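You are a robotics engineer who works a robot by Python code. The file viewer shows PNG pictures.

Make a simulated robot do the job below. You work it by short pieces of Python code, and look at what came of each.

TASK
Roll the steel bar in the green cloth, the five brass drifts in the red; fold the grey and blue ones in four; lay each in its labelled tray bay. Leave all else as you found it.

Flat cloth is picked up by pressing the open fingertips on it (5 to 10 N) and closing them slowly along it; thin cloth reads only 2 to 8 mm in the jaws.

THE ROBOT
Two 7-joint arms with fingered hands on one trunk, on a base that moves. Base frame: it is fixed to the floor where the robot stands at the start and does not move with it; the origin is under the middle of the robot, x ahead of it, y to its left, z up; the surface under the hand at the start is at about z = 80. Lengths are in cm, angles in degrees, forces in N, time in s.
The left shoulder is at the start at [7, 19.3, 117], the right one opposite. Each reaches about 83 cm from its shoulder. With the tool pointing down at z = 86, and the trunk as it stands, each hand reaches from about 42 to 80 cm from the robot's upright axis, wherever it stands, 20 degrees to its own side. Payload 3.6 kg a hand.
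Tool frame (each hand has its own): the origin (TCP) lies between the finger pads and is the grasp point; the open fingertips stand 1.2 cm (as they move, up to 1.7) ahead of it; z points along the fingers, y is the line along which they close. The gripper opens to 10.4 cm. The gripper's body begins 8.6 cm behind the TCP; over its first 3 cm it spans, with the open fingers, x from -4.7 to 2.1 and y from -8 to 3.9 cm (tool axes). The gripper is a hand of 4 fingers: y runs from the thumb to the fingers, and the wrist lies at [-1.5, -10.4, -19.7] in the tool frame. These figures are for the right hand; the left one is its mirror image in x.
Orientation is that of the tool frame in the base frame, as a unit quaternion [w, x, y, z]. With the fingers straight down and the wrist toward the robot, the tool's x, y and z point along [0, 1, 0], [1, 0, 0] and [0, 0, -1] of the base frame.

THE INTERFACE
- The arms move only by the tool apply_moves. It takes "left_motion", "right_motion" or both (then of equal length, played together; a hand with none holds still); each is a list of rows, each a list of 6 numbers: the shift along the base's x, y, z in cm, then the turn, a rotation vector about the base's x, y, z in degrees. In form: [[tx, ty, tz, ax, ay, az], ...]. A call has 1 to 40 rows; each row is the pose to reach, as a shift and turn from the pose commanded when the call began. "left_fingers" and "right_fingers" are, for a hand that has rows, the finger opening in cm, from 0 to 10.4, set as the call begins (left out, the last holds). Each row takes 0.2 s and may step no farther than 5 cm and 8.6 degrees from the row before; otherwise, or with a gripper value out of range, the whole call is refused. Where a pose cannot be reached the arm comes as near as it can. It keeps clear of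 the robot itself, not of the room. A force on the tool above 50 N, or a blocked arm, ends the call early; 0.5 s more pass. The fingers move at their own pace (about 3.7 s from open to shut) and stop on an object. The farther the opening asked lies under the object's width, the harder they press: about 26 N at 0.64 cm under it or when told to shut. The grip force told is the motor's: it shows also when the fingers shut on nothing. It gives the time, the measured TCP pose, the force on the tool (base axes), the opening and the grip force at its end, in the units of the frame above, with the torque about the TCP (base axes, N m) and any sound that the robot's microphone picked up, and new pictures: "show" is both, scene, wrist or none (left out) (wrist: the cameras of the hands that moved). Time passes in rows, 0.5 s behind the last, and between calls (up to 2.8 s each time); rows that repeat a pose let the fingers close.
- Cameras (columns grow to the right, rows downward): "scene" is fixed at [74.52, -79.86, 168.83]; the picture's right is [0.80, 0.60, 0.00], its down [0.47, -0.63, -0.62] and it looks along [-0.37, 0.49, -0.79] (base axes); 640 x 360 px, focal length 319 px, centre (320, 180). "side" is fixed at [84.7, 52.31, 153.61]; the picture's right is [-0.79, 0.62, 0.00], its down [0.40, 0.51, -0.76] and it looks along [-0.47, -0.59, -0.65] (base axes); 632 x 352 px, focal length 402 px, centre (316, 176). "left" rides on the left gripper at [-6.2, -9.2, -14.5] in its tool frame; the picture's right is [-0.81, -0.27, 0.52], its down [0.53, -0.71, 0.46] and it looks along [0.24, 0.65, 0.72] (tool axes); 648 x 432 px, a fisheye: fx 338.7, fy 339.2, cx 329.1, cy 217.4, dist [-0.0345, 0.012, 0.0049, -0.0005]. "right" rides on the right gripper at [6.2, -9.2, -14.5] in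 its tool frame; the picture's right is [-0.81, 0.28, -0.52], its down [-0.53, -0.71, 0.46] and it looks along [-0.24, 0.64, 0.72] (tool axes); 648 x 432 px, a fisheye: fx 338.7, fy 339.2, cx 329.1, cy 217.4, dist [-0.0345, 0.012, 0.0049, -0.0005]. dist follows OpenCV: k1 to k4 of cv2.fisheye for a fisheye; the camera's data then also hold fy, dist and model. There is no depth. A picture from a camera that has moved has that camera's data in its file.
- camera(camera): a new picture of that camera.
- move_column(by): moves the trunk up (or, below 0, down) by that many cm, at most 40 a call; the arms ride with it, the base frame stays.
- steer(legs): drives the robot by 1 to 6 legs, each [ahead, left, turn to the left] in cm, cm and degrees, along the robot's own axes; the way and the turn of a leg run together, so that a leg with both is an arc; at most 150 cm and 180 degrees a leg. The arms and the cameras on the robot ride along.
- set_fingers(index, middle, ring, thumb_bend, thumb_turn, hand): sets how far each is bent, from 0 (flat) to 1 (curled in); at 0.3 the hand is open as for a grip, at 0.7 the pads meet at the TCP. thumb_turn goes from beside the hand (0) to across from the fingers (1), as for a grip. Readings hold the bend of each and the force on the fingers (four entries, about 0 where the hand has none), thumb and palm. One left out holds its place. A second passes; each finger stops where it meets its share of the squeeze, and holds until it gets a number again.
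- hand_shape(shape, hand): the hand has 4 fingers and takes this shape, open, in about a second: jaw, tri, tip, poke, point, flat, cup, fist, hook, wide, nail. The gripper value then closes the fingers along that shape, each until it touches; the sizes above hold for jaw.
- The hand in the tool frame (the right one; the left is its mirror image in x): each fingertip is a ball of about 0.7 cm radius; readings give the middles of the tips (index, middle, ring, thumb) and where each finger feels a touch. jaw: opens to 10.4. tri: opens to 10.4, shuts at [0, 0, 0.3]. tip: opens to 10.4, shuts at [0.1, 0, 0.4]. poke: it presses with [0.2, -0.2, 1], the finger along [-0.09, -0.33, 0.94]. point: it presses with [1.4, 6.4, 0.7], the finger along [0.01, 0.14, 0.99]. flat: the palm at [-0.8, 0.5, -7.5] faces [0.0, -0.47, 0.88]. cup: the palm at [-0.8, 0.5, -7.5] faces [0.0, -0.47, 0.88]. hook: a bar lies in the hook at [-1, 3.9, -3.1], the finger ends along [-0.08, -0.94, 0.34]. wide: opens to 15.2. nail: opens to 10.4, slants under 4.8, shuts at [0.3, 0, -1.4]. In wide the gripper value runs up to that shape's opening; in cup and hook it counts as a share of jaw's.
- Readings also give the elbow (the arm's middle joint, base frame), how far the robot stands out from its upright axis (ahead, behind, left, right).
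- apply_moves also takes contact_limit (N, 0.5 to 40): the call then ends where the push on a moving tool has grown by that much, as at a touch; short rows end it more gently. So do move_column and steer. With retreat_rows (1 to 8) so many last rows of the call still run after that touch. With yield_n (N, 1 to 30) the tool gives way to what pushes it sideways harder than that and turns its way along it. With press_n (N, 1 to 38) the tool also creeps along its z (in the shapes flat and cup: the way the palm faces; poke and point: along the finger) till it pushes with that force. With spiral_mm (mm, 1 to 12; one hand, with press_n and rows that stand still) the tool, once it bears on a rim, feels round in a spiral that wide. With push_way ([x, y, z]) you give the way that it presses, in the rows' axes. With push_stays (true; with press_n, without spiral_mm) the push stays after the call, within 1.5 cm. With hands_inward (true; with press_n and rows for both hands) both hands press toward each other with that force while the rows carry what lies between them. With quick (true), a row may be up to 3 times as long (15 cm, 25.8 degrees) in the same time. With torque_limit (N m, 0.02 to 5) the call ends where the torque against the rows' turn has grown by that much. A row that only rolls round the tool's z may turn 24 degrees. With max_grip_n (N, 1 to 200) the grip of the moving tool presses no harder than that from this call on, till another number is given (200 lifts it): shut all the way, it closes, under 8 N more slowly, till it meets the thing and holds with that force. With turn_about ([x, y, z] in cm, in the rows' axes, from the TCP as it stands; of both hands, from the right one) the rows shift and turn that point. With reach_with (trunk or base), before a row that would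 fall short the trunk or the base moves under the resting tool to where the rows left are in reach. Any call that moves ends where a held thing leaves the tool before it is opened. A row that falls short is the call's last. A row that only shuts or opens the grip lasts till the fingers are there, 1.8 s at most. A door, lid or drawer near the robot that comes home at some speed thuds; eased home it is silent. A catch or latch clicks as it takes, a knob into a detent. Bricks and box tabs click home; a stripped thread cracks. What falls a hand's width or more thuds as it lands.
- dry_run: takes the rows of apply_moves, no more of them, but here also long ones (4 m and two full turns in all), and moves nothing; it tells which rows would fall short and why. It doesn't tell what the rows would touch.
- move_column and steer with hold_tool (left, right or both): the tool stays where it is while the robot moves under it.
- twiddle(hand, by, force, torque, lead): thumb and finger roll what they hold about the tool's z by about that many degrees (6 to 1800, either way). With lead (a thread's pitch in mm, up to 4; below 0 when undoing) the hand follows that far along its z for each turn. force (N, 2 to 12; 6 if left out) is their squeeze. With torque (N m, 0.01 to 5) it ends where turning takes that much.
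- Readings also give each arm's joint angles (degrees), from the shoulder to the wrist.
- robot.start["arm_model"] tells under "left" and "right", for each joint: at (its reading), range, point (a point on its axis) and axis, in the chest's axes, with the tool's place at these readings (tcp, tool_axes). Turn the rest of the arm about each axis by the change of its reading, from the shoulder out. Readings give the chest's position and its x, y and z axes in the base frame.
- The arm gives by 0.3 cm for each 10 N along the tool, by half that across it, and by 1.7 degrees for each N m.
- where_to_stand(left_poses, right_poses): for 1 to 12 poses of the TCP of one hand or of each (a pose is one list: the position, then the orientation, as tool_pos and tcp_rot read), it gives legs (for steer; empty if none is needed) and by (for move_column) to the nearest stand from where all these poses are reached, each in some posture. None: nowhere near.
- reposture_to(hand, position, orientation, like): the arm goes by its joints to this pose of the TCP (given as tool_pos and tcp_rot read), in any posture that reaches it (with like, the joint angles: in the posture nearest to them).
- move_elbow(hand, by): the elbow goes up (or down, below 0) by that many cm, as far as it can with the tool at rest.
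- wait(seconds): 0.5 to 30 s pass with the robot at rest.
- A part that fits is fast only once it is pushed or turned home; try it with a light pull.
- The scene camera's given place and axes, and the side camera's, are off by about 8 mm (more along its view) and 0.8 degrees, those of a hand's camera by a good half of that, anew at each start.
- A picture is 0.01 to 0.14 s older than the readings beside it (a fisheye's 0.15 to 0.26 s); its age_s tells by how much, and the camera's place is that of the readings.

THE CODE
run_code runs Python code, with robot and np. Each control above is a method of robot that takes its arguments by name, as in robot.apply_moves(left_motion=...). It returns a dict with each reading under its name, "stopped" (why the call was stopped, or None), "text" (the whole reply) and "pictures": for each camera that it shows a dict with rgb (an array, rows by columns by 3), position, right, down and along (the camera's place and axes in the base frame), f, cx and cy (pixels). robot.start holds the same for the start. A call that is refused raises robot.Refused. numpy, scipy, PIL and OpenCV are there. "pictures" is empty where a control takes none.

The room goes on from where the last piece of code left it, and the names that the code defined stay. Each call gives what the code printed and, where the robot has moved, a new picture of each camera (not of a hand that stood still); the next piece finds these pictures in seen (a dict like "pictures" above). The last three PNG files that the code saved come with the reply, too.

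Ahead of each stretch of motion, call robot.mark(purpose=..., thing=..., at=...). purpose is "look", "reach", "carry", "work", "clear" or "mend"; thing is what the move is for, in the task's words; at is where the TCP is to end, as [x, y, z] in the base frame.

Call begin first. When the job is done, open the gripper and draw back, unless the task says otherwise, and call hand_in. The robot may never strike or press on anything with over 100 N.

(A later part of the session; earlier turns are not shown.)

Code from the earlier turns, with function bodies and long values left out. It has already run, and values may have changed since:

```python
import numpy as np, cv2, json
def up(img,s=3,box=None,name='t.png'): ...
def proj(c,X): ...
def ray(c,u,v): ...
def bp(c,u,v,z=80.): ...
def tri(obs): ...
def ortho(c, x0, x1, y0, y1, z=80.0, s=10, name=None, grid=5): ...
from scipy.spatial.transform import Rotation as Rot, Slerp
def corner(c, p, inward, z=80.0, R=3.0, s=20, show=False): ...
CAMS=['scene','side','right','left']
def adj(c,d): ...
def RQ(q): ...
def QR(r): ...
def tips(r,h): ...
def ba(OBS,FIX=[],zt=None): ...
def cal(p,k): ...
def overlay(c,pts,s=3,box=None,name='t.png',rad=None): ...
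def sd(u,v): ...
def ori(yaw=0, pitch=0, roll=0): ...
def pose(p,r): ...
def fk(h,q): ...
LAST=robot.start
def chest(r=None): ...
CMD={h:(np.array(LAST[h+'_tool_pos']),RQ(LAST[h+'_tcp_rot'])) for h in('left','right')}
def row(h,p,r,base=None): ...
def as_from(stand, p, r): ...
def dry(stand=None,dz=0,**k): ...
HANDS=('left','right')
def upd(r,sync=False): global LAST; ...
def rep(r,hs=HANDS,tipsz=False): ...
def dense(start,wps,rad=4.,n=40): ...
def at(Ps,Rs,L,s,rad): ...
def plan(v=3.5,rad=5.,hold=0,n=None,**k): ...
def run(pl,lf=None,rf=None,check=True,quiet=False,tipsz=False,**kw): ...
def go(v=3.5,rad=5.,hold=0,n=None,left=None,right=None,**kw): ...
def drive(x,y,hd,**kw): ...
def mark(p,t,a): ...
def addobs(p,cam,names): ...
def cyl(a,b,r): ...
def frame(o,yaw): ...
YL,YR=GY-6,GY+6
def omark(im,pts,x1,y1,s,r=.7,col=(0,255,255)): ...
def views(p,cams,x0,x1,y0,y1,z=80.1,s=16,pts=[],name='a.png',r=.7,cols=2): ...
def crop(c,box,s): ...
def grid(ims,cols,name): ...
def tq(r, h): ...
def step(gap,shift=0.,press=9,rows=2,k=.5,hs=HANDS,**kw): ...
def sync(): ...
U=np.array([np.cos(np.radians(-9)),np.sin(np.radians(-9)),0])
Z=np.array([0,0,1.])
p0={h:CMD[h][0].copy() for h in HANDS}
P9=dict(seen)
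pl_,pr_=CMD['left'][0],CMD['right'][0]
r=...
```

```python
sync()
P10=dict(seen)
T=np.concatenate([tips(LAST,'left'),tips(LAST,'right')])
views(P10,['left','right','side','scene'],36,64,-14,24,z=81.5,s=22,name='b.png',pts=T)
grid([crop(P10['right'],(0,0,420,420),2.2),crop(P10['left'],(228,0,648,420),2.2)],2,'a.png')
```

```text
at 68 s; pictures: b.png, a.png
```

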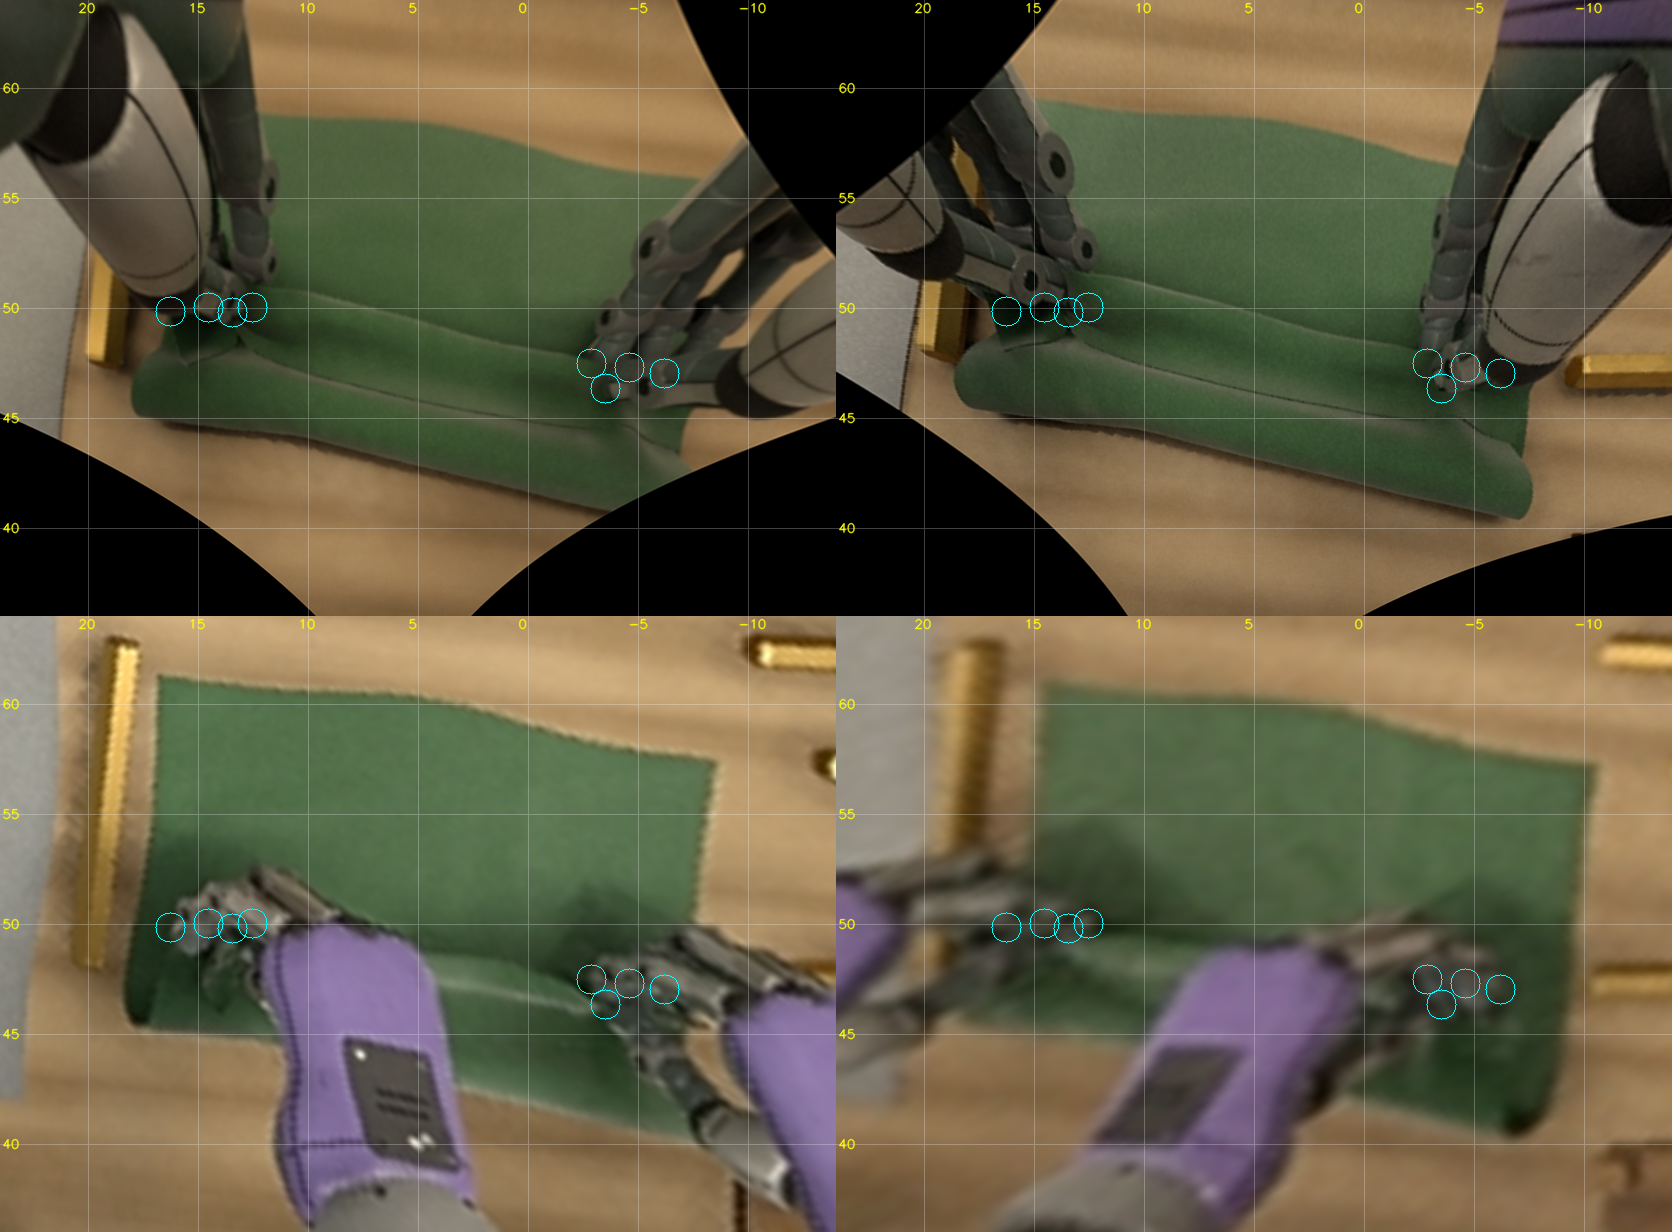

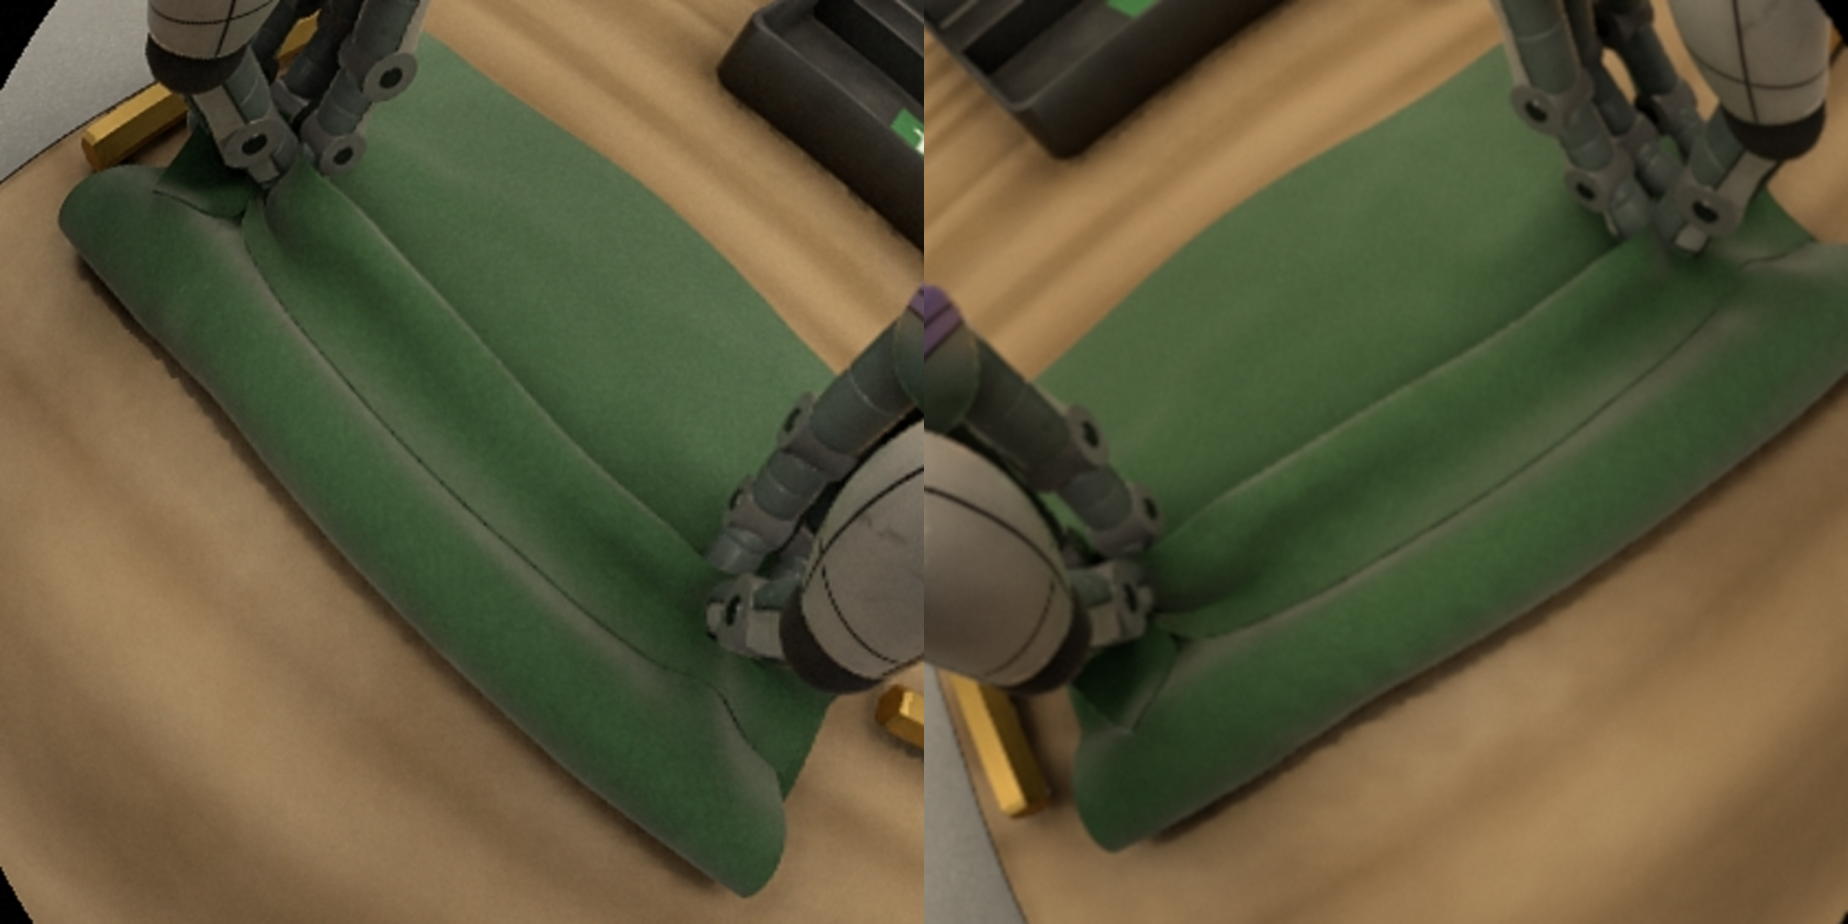

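```python
pl_,pr_=CMD['left'][0],CMD['right'][0]
mark('clear','green cloth',pr_+[-3,0,6])
r=go(left=[(pl_-.7*Z,ori(YL,-8))],right=[(pr_-.8*Z,ori(YR,-8))],n=2,quiet=True)
pl_,pr_=CMD['left'][0],CMD['right'][0]
r=go(left=[(pl_+.5*U,ori(YL,-8))],right=[(pr_+.5*U,ori(YR,-8))],n=4,lf=2.2,rf=2.2,tipsz=True)
r=go(left=[(pl_+.8*U+3.5*Z,ori(YL,-5))],right=[(pr_+.8*U+3.5*Z,ori(YR,-5))],n=4,tipsz=True)
```

```text
t 72.8 stopped None base [-12.34, 12.08, -6.2] chest [-7.14, 11.65, 117.96]
  left [49.6, 13.51, 81.98] F [-0.1, 0.0, 0.0] T [-0.01, -0.02, 0.01] gap 2.3 grip 0.0 ff [0.0, 0.1, 0.0, 0.0, 0.0, 0.0] q [72.6, 14.4, -39.4, 79.0, 23.8, -81.7, 28.5]
    tips [[-0.54, 1.78, 0.49], [1.12, 1.81, 0.39], [2.71, 1.93, -0.04], [-0.06, -1.92, 0.31]] world [[51.14, 12.62, 81.24], [51.53, 14.24, 81.33], [52.04, 15.75, 81.73], [47.69, 13.86, 81.95]]
  right [47.08, -3.61, 81.82] F [-0.2, 0.0, 0.3] T [-0.01, -0.02, -0.01] gap 2.34 grip 0.0 ff [0.0, 0.0, 0.0, 0.0, 0.0, 0.0] q [70.3, 16.1, -37.3, 82.2, 23.5, -82.2, 27.1]
    tips [[0.61, 1.74, 0.26], [-1.15, 1.82, 0.42], [-2.66, 1.83, -0.01], [-0.03, -1.97, 0.23]] world [[48.77, -3.0, 81.33], [48.83, -4.76, 81.15], [48.9, -6.27, 81.58], [45.1, -3.64, 81.86]]
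t 74.1 stopped None base [-12.34, 12.08, -6.2] chest [-7.14, 11.66, 117.96]
  left [49.92, 13.48, 85.44] F [-0.1, 0.3, -0.2] T [-0.05, -0.02, -0.01] gap 2.3 grip 0.1 ff [0.0, 0.1, 0.0, 0.0, 0.1, 0.0] q [73.6, 15.4, -38.3, 84.2, 23.4, -84.4, 29.5]
    tips [[-0.54, 1.78, 0.49], [1.12, 1.81, 0.39], [2.71, 1.93, -0.04], [-0.06, -1.92, 0.31]] world [[51.49, 12.58, 84.79], [51.88, 14.2, 84.88], [52.37, 15.72, 85.29], [48.01, 13.83, 85.31]]
  right [47.36, -3.6, 85.29] F [-0.3, 0.0, 0.1] T [-0.01, -0.04, -0.01] gap 2.34 grip 0.0 ff [0.1, 0.1, 0.0, 0.0, 0.0, 0.0] q [71.4, 16.9, -36.3, 87.1, 23.1, -85.1, 28.0]
    tips [[0.61, 1.74, 0.26], [-1.15, 1.82, 0.42], [-2.66, 1.83, -0.01], [-0.03, -1.97, 0.23]] world [[49.07, -2.99, 84.88], [49.14, -4.75, 84.72], [49.19, -6.26, 85.15], [45.38, -3.63, 85.23]]
at 74 s; pictures: scene, right, left, side
```

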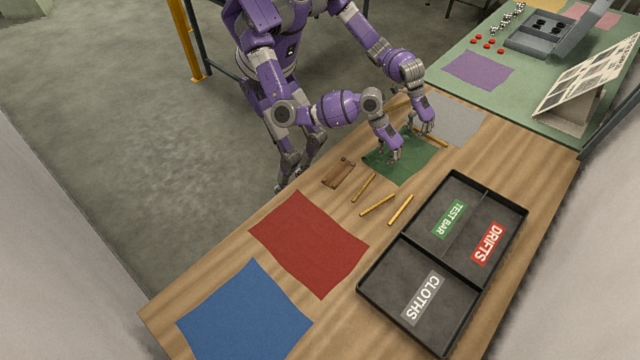

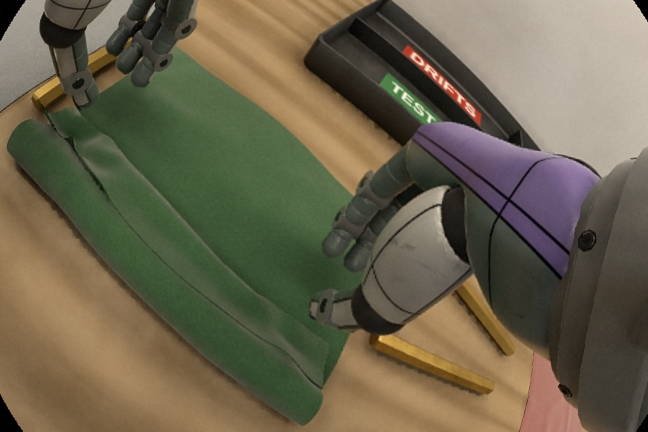

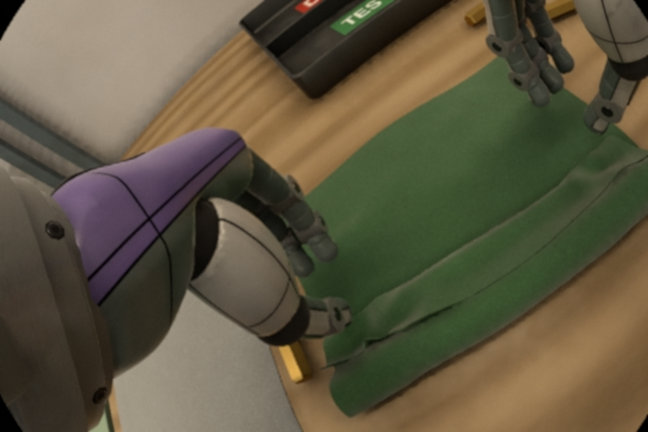

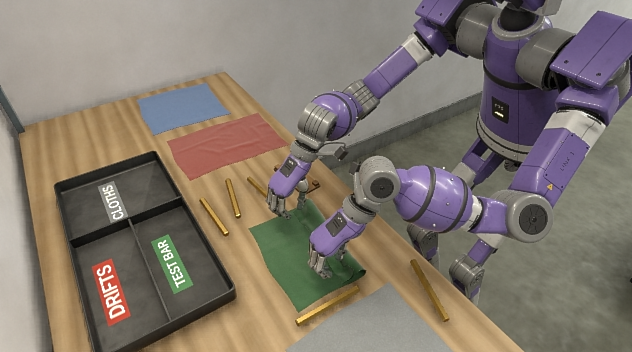

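```python
P11=dict(seen);sync()
views(P11,['left','right'],36,64,-14,24,z=81.5,s=22,name='b.png')
BY=-12.;B=frame((44.3,5.0),BY)
FP=22.
FY={'left':BY-16,'right':BY+16};SG={'left':1,'right':-1}
hv={h:B(-7.5,7.1*SG[h],83.5) for h in HANDS}
mark('reach','green cloth',B(-7.5,-7.1,78))
r=go(left=[(CMD['left'][0]+[-7,1,1.5],ori(BY-8,10)),(hv['left'],ori(FY['left'],FP))],right=[(CMD['right'][0]+[-7,1,1.5],ori(BY+14,10)),(hv['right'],ori(FY['right'],FP))],v=2.8)
for h in HANDS:
    r=robot.hand_shape(shape='flat',hand=h);upd(r)
rep(r,HANDS,True);print(r['left_elbow'],r['right_elbow'],r['left_bend'])
```

```text
t 76.4 stopped None base [-12.33, 12.08, -6.2] chest [-7.14, 11.65, 117.97]
  left [38.41, 13.44, 83.49] F [-0.1, 0.3, 0.1] T [-0.02, 0.01, -0.03] gap 2.3 grip 0.1 ff [0.1, 0.0, 0.0, 0.1, 0.1, 0.0] q [42.4, 34.0, -39.5, 121.9, 6.5, -55.8, 34.3]
  right [35.48, -0.41, 83.55] F [-0.1, 0.1, 0.1] T [0.01, 0.03, 0.0] gap 2.34 grip 0.1 ff [0.0, 0.1, 0.0, 0.1, 0.1, 0.0] q [39.6, 30.8, -41.1, 125.8, -6.9, -66.3, 45.0]
t 78.2 stopped None base [-12.34, 12.08, -6.2] chest [-7.14, 11.66, 117.97]
  left [38.44, 13.45, 83.5] F [-0.2, 0.1, 0.2] T [0.01, 0.0, 0.0] gap 9.61 grip 0.0 ff [0.0, 0.0, 0.0, 0.0, 0.0, 0.0] q [42.5, 34.0, -39.5, 121.9, 6.6, -55.9, 34.3]
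    tips [[-1.19, 9.66, -2.42], [1.15, 10.61, -1.92], [3.3, 9.77, -2.31], [-3.98, 5.62, -4.69]] world [[44.98, 8.62, 89.37], [47.02, 10.19, 89.27], [47.21, 12.52, 89.32], [39.62, 8.3, 89.94]]
  right [35.5, -0.41, 83.56] F [0.0, 0.2, 0.2] T [0.0, 0.02, -0.01] gap 9.61 grip 0.1 ff [0.0, 0.0, 0.1, 0.0, 0.0, 0.1] q [39.6, 30.7, -41.0, 125.8, -6.8, -66.4, 45.0]
    tips [[1.16, 9.36, -2.15], [-1.18, 10.52, -1.8], [-3.2, 9.08, -1.82], [4.31, 5.4, -4.66]] world [[43.3, 1.29, 89.03], [44.67, -0.95, 89.12], [43.48, -3.06, 88.59], [38.47, 4.09, 89.91]]
[7.3, 45.5, 91.5] [-1.3, -22.7, 90.3] [0.0, 0.0, 0.0, 0.7, 0.0]
at 78 s; pictures: scene, right, left, side, b.png
```

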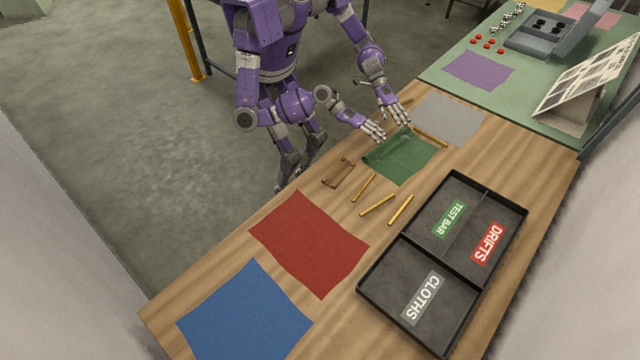

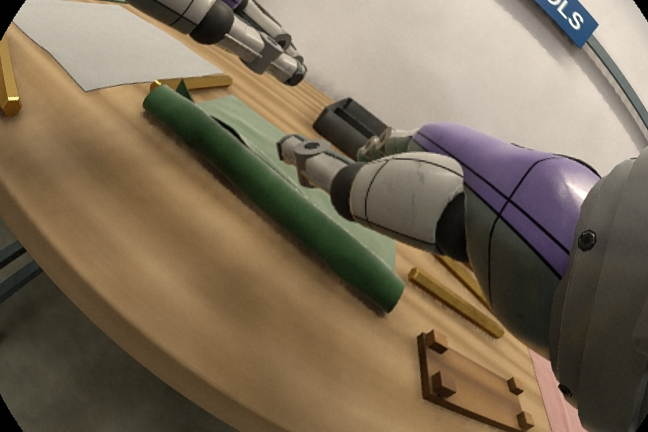

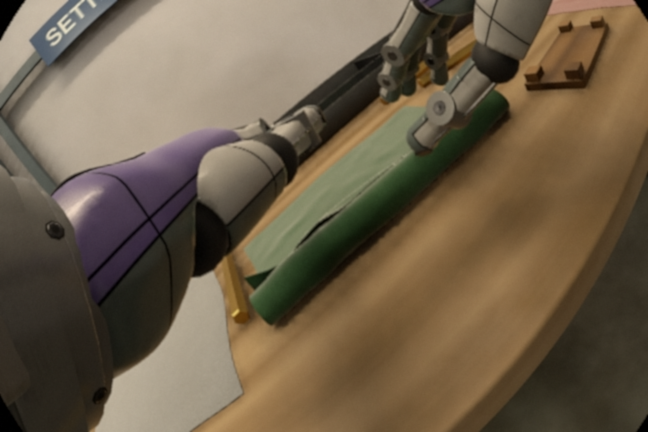

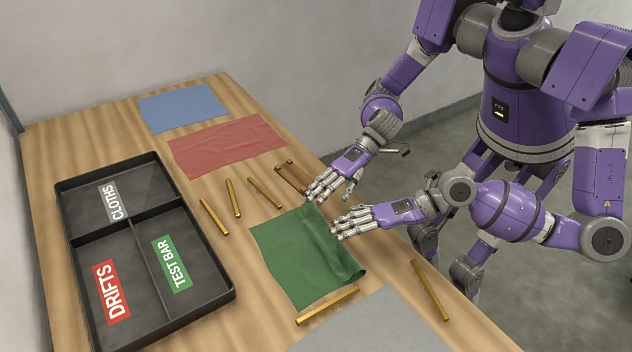

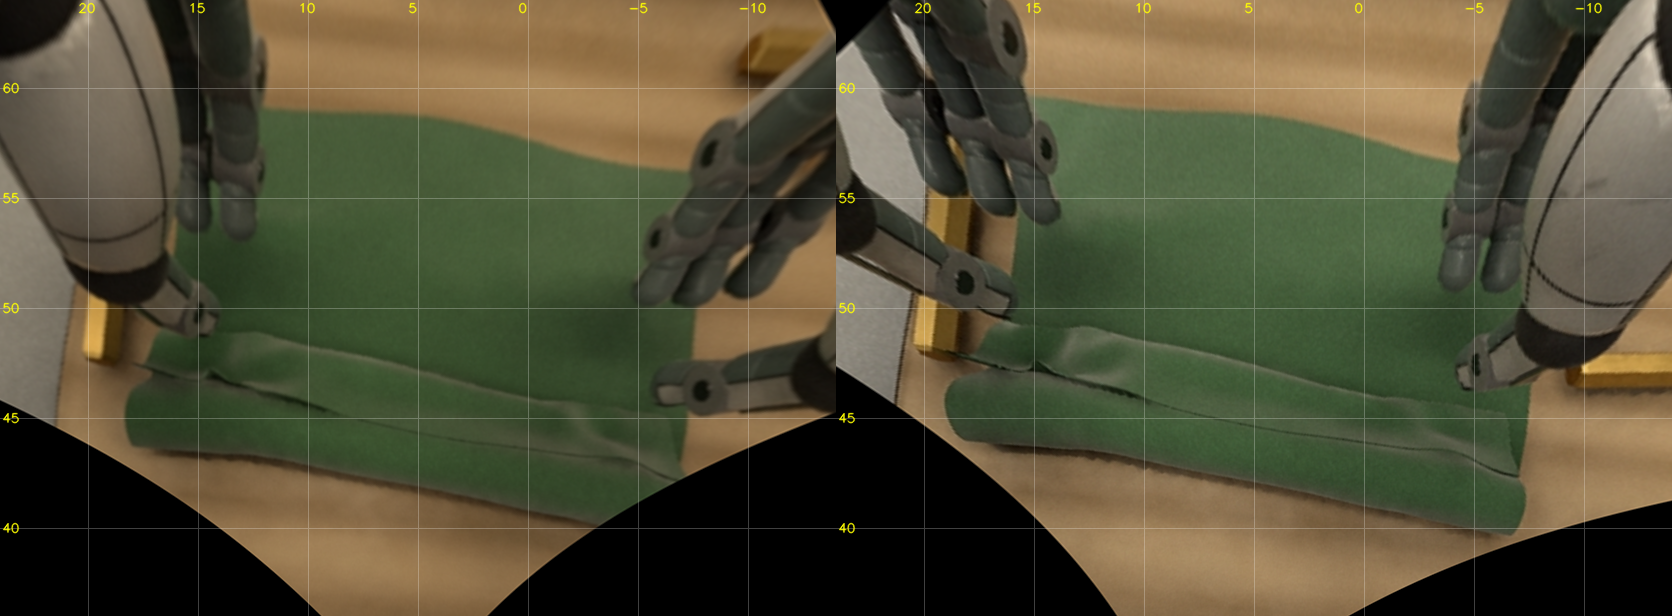

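```python
def snap(cams=CAMS):
    return {k:robot.camera(camera=k)['pictures'][k] for k in cams}
r=robot.camera(camera='side');print(r.keys())
P12=snap();sync()
grid([crop(P12['right'],(60,0,480,330),2.2),crop(P12['left'],(168,0,588,330),2.2)],2,'a.png')
grid([crop(P12['side'],(280,130,480,300),5),crop(P12['scene'],(300,70,440,189),7)],2,'c.png')
views(P12,['left','right','side','scene'],36,64,-14,24,z=81.4,s=22,name='b.png')
```

```text
dict_keys(['stopped', 'text', 'taken', 'pictures'])
at 78 s; pictures: a.png, c.png, b.png
```

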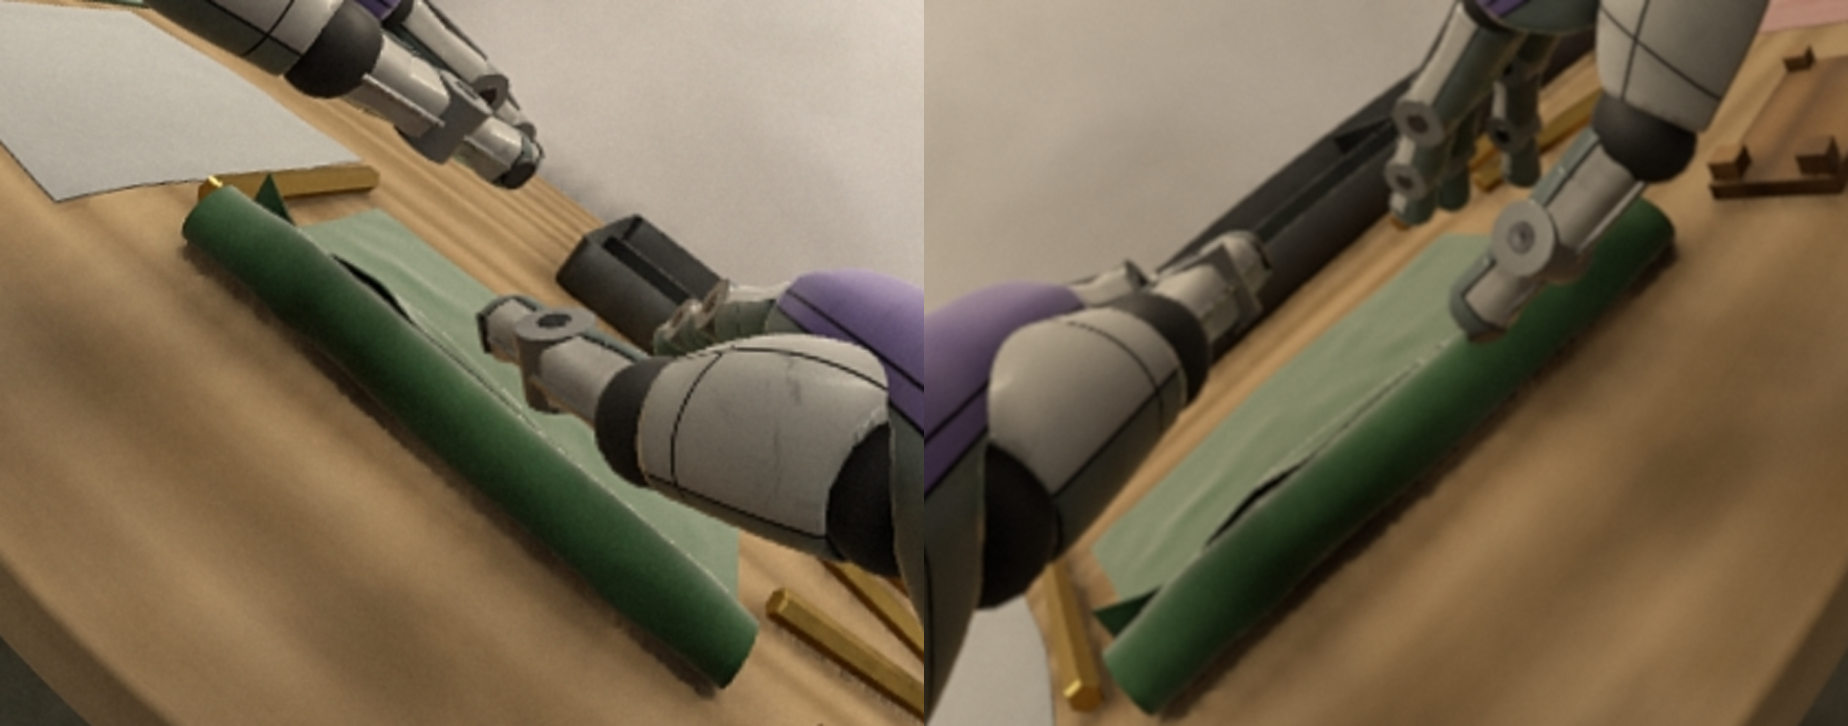

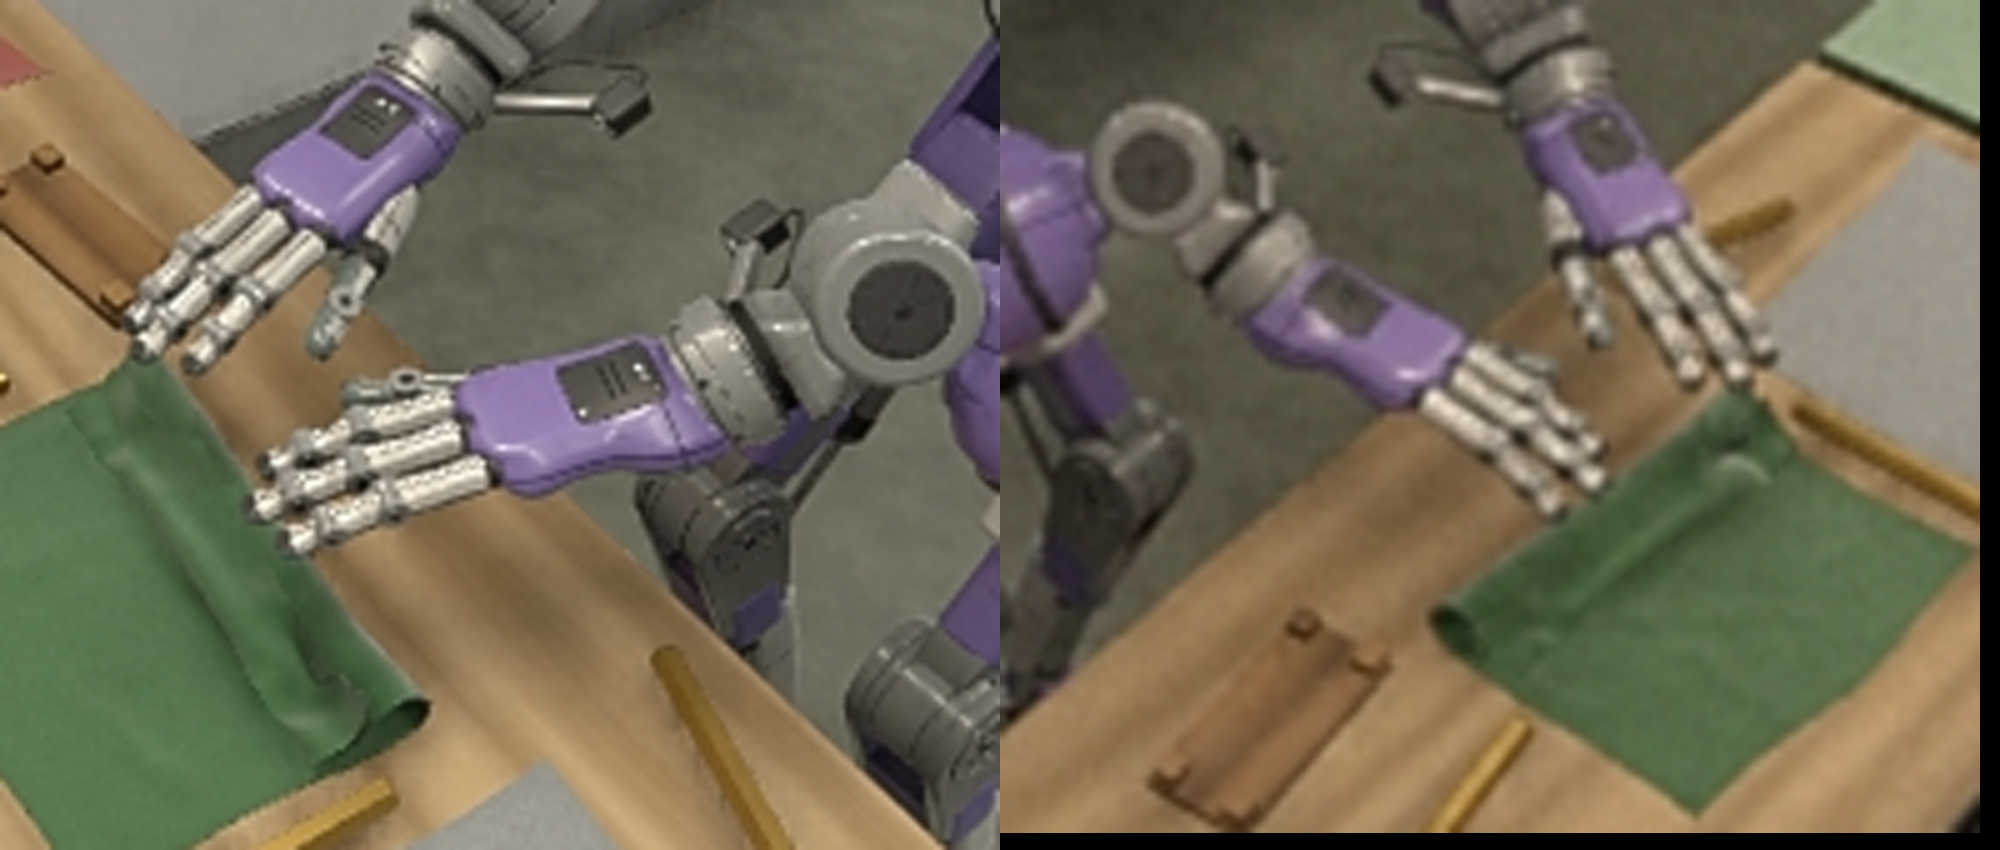

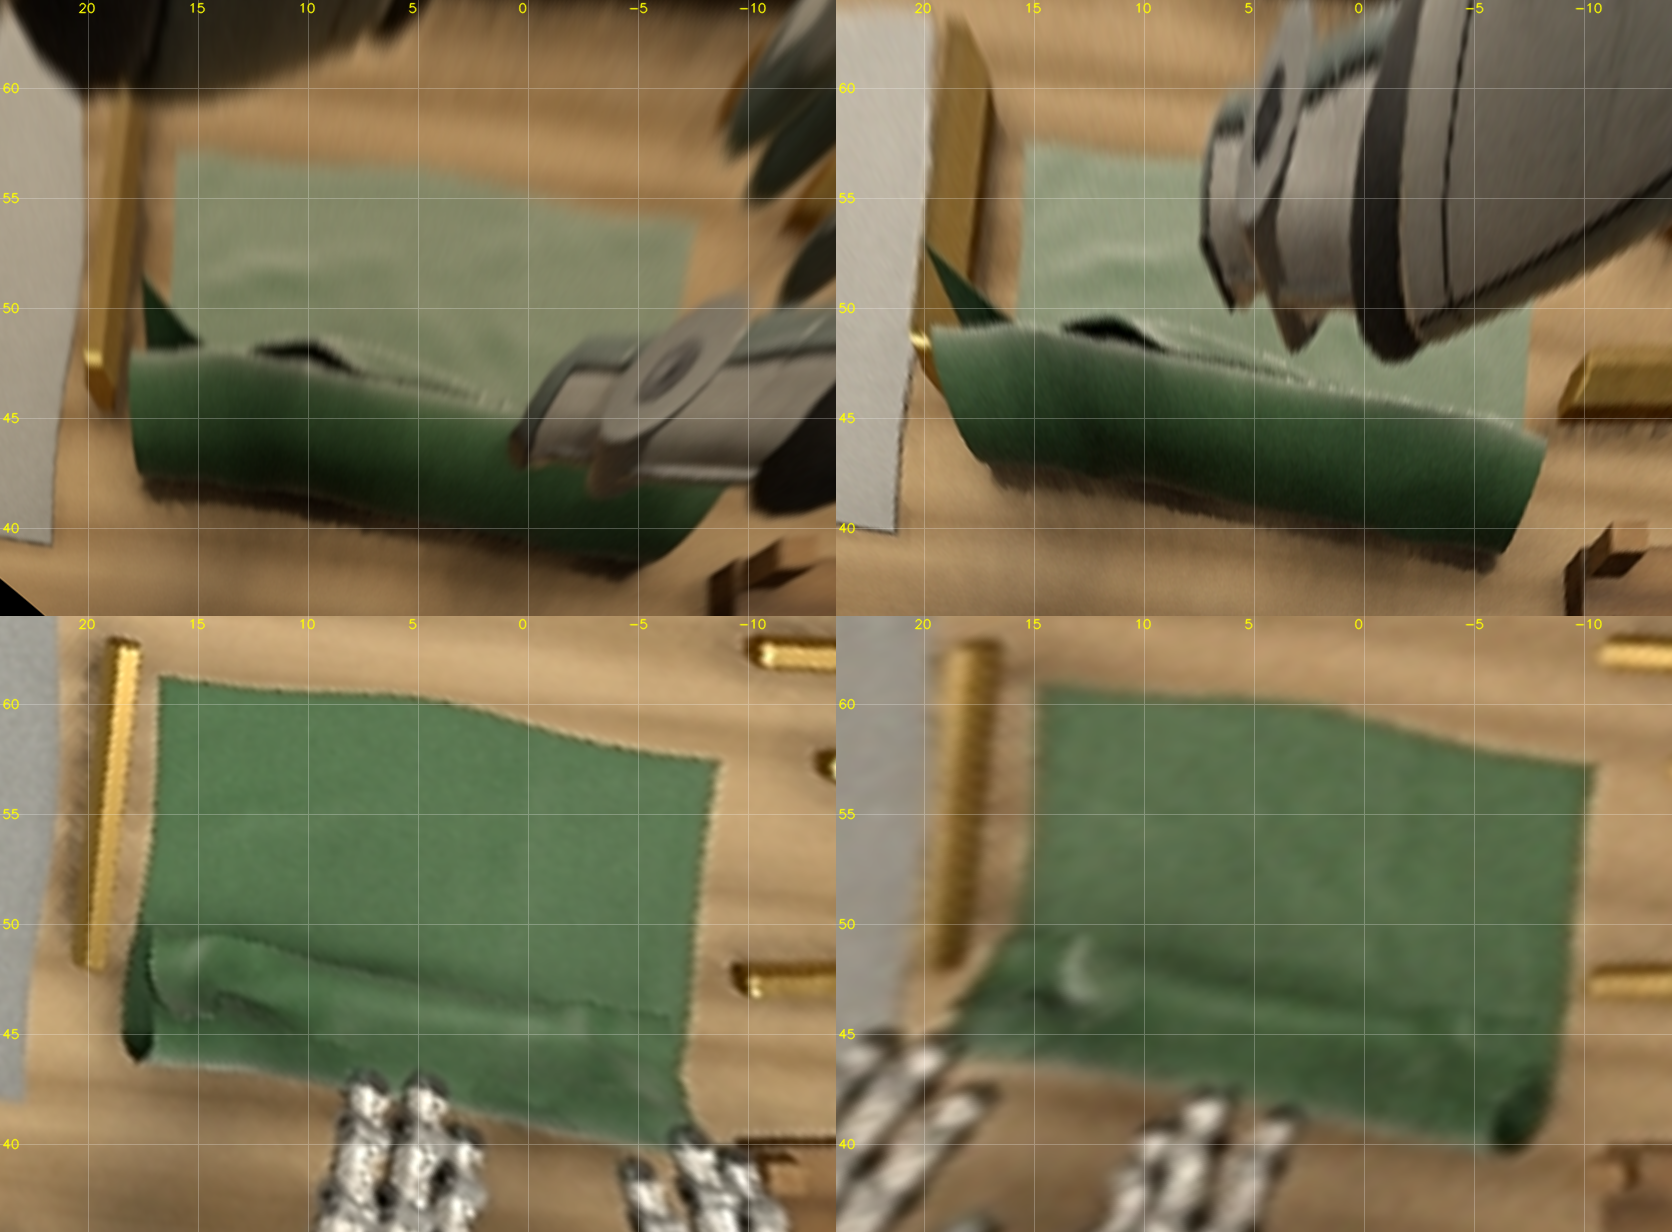

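```python
BY=-10.5;B=frame((43.1,5.2),BY)
def axes(yaw):
    c,s=np.cos(np.radians(yaw)),np.sin(np.radians(yaw));return np.array([c,s,0]),np.array([-s,c,0])
U,W=axes(BY)
n_t=np.array([0,-.471,.882]);f_t=np.array([0,.882,.471])
def flatpose(h,C,s,slant,yaw,inw):
    U_,W_=axes(yaw)
    R_=Rot.from_rotvec(W_*np.radians(slant))*ori(yaw-inw*SG[h],28.1)
    c=np.array([1.15*SG[h],.5,-7.5])+f_t*s+n_t*.85
    return np.array(C)-R_.apply(c),R_
SL=14.
fp={h:flatpose(h,B(.33,5.8*SG[h],82.65),8.2,SL,BY,15) for h in HANDS}
for h in HANDS:
    T=fp[h][0]+fp[h][1].apply(np.array(LAST[h+'_fingertips']));print(h,fp[h][0].round(1),T.round(1).tolist(),(fp[h][0]+fp[h][1].apply([-6.2*SG[h],-9.2,-14.5])).round(1))
mark('reach','green cloth',fp['right'][0])
r=go(left=[(fp['left'][0]+1.3*Z,fp['left'][1])],right=[(fp['right'][0]+1.3*Z,fp['right'][1])],v=2,quiet=True)
r=go(left=[(fp['left'][0]-.3*Z,fp['left'][1])],right=[(fp['right'][0]-.3*Z,fp['right'][1])],n=5,contact_limit=3,tipsz=True)
```

```text
left [38.1 12.2 78.1] [[45.6, 7.7, 82.9], [47.6, 9.4, 82.5], [47.7, 11.7, 82.6], [40.4, 7.2, 84.3]] [24.4 12.6 90.2]
right [35.9  0.4 78.1] [[44.3, 1.9, 82.6], [45.7, -0.3, 82.4], [44.5, -2.4, 81.9], [39.7, 4.6, 84.2]] [23.   5.  90.2]
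t 81.0 stopped None base [-12.34, 12.08, -6.2] chest [-7.14, 11.66, 117.96]
  left [38.09, 12.28, 77.77] F [0.0, 0.0, 0.0] T [-0.02, 0.0, -0.01] gap 9.61 grip 0.1 ff [0.1, 0.0, 0.1, 0.0, 0.0, 0.0] q [43.1, 29.7, -42.0, 112.9, 8.1, -56.2, 35.9]
    tips [[-1.19, 9.66, -2.42], [1.15, 10.61, -1.92], [3.3, 9.77, -2.31], [-3.98, 5.62, -4.69]] world [[45.63, 7.75, 82.6], [47.56, 9.41, 82.21], [47.65, 11.75, 82.24], [40.42, 7.2, 83.95]]
  right [35.93, 0.43, 77.74] F [-0.4, 0.3, 0.3] T [-0.03, 0.0, -0.04] gap 9.61 grip 0.0 ff [0.1, 0.0, 0.0, 0.1, 0.0, 0.0] q [39.6, 28.0, -41.5, 115.8, -2.1, -61.9, 44.9]
    tips [[1.22, 9.62, -2.54], [-1.08, 10.67, -1.86], [-3.27, 9.77, -2.46], [3.98, 5.7, -4.69]] world [[44.49, 1.94, 82.72], [45.84, -0.24, 82.2], [44.97, -2.51, 82.41], [39.98, 4.33, 83.96]]
at 81 s; pictures: scene, right, left, side
```

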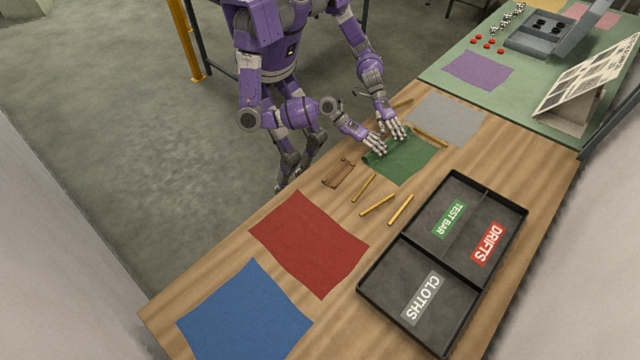

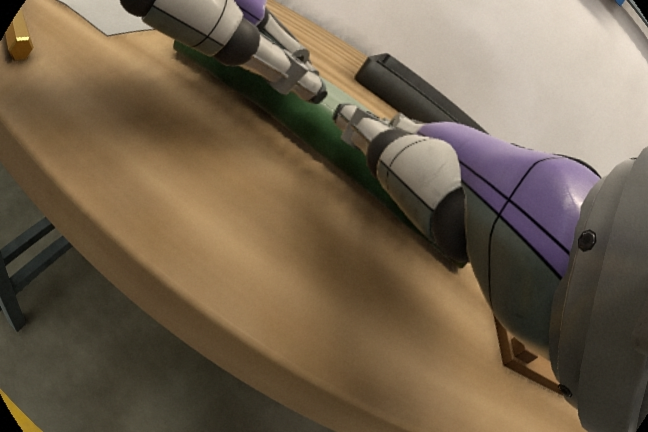

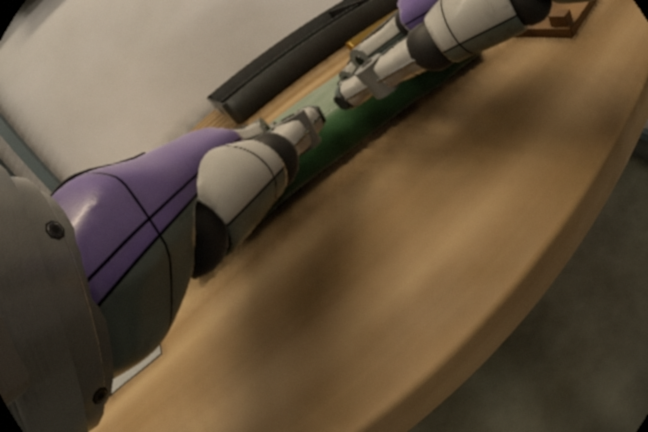

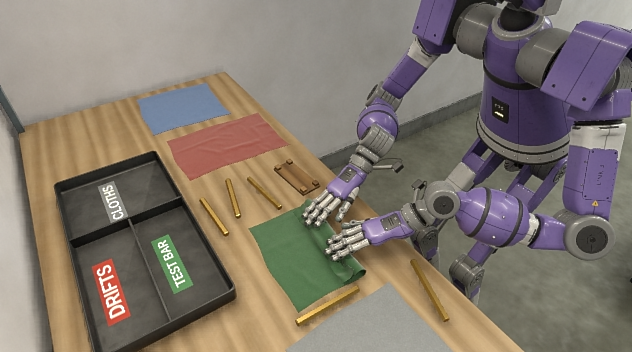

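```python
r=go(left=[CMD['left']],right=[CMD['right']],n=6,press_n=4,push_way=[0,0,-1],tipsz=True,check=False)
print([(k,r[k]) for k in r if 'touch' in k])
```

```text
t 82.7 stopped None base [-12.33, 12.08, -6.2] chest [-7.19, 11.66, 117.97]
  left [38.13, 12.25, 77.28] F [0.7, -0.3, 3.0] T [-0.13, -0.16, -0.04] gap 9.61 grip 0.1 ff [0.0, 0.1, 0.0, 0.0, 0.1, 0.1] q [42.5, 29.5, -42.0, 112.0, 7.3, -54.8, 36.0]
    tips [[-1.15, 9.78, -2.56], [1.15, 10.61, -1.92], [3.3, 9.77, -2.31], [-3.98, 5.62, -4.69]] world [[45.73, 7.76, 82.34], [47.57, 9.41, 81.79], [47.66, 11.75, 81.82], [40.42, 7.19, 83.49]]
  right [36.04, 0.47, 77.64] F [1.3, 0.0, 8.3] T [0.09, -0.44, -0.07] gap 0.0 grip 0.1 ff [1.3, 0.1, 0.0, 0.0, 0.0, 0.0] q [39.0, 28.0, -41.4, 115.5, -3.3, -60.3, 45.3]
    tips [[1.24, 9.61, -2.39], [-1.08, 10.67, -1.86], [-3.27, 9.77, -2.46], [3.98, 5.7, -4.69]] world [[44.54, 1.98, 82.64], [45.86, -0.24, 82.27], [44.99, -2.51, 82.46], [39.98, 4.33, 83.96]]
[('right_touch', [[1.06, 7.88, -2.71], None, None, None])]
at 83 s; pictures: scene, right, left, side
```

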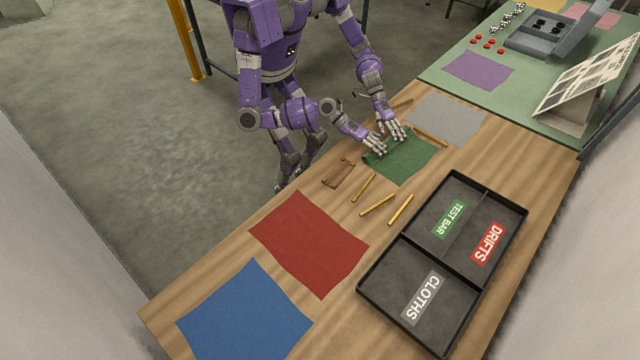

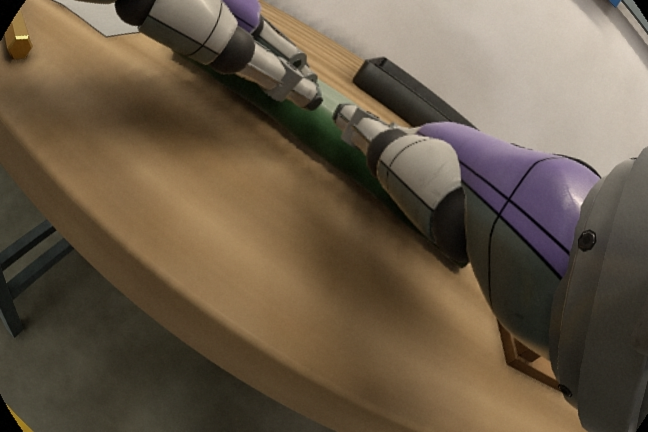

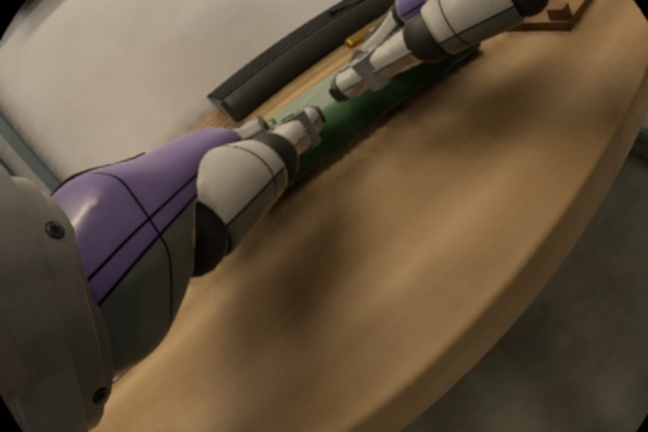

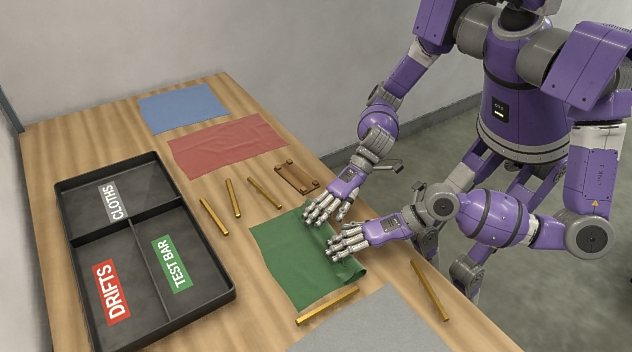

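```python
def rollrows(d,n,sl,hs=HANDS,dd=None):
    out={}
    for h in hs:
        dh=d+(dd or {}).get(h,0)
        v=dh*U+dh*(np.cos(np.radians(sl))*U-np.sin(np.radians(sl))*Z)
        w=np.ones(n);w[0]=w[-1]=.5;f=np.cumsum(w)/w.sum()
        out[h]=[(CMD[h][0]+v*x,CMD[h][1]) for x in f]
    return out
def show_roll(name='c.png',box1=(230,170,400,320),box2=(335,100,460,200)):
    p=snap();grid([crop(p['side'],box1,5.5),crop(p['scene'],box2,7.5)],2,name);return p
mark('work','green cloth',CMD['right'][0]+4*U)
r=run(rollrows(-1.2,6,SL),press_n=4,push_way=[0,0,-1],tipsz=True)
show_roll('a.png')
r=run(rollrows(3.0,14,SL),press_n=4,push_way=[0,0,-1],tipsz=True)
P13=show_roll('b.png')
```

```text
t 85.8 stopped None base [-12.33, 12.08, -6.2] chest [-7.17, 11.67, 117.97]
  left [35.82, 12.67, 77.72] F [0.8, -0.4, 4.3] T [-0.17, -0.24, -0.01] gap 9.61 grip 0.0 ff [0.1, 0.1, 0.0, 0.0, 0.0, 0.0] q [38.9, 31.0, -41.4, 117.1, 5.3, -56.1, 37.3]
    tips [[-1.23, 9.62, -2.59], [1.15, 10.61, -1.92], [3.3, 9.77, -2.31], [-3.98, 5.62, -4.69]] world [[43.23, 8.2, 82.81], [45.25, 9.85, 82.26], [45.34, 12.19, 82.28], [38.1, 7.65, 83.97]]
  right [33.74, 0.85, 77.72] F [2.0, 0.4, 5.6] T [0.08, -0.3, 0.02] gap 0.0 grip 0.0 ff [0.0, 0.0, 0.0, 0.1, 0.0, 0.0] q [35.6, 28.7, -41.5, 119.6, -5.7, -62.0, 46.1]
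    tips [[1.22, 9.72, -2.58], [-1.08, 10.67, -1.86], [-3.27, 9.77, -2.46], [3.98, 5.7, -4.69]] world [[42.31, 2.35, 82.91], [43.58, 0.17, 82.33], [42.7, -2.1, 82.53], [37.69, 4.73, 84.02]]
t 89.5 stopped None base [-12.33, 12.08, -6.2] chest [-7.25, 11.68, 117.97]
  left [41.63, 11.49, 76.84] F [-1.5, -0.2, 6.8] T [-0.31, -0.23, -0.06] gap 0.0 grip 0.0 ff [0.0, 0.0, 0.1, 0.0, 0.1, 0.0] q [46.9, 26.7, -41.8, 103.9, 10.5, -50.8, 33.3]
    tips [[-1.19, 9.62, -2.36], [1.15, 10.61, -1.92], [3.3, 9.77, -2.31], [-4.23, 5.8, -4.8]] world [[49.06, 7.04, 81.79], [51.03, 8.68, 81.46], [51.13, 11.02, 81.45], [43.88, 6.25, 83.33]]
  right [39.39, -0.16, 76.88] F [-1.5, 0.3, 4.2] T [0.13, -0.22, 0.03] gap 0.0 grip 0.0 ff [0.1, 0.0, 0.0, 0.1, 0.1, 0.0] q [43.2, 26.0, -40.5, 107.8, 0.5, -56.9, 42.6]
    tips [[1.22, 9.65, -2.38], [-1.08, 10.67, -1.86], [-3.27, 9.77, -2.46], [4.1, 5.78, -4.81]] world [[47.96, 1.35, 81.84], [49.24, -0.84, 81.46], [48.38, -3.12, 81.65], [43.39, 3.81, 83.33]]
at 92 s; pictures: scene, right, left, side, a.png, b.png
```

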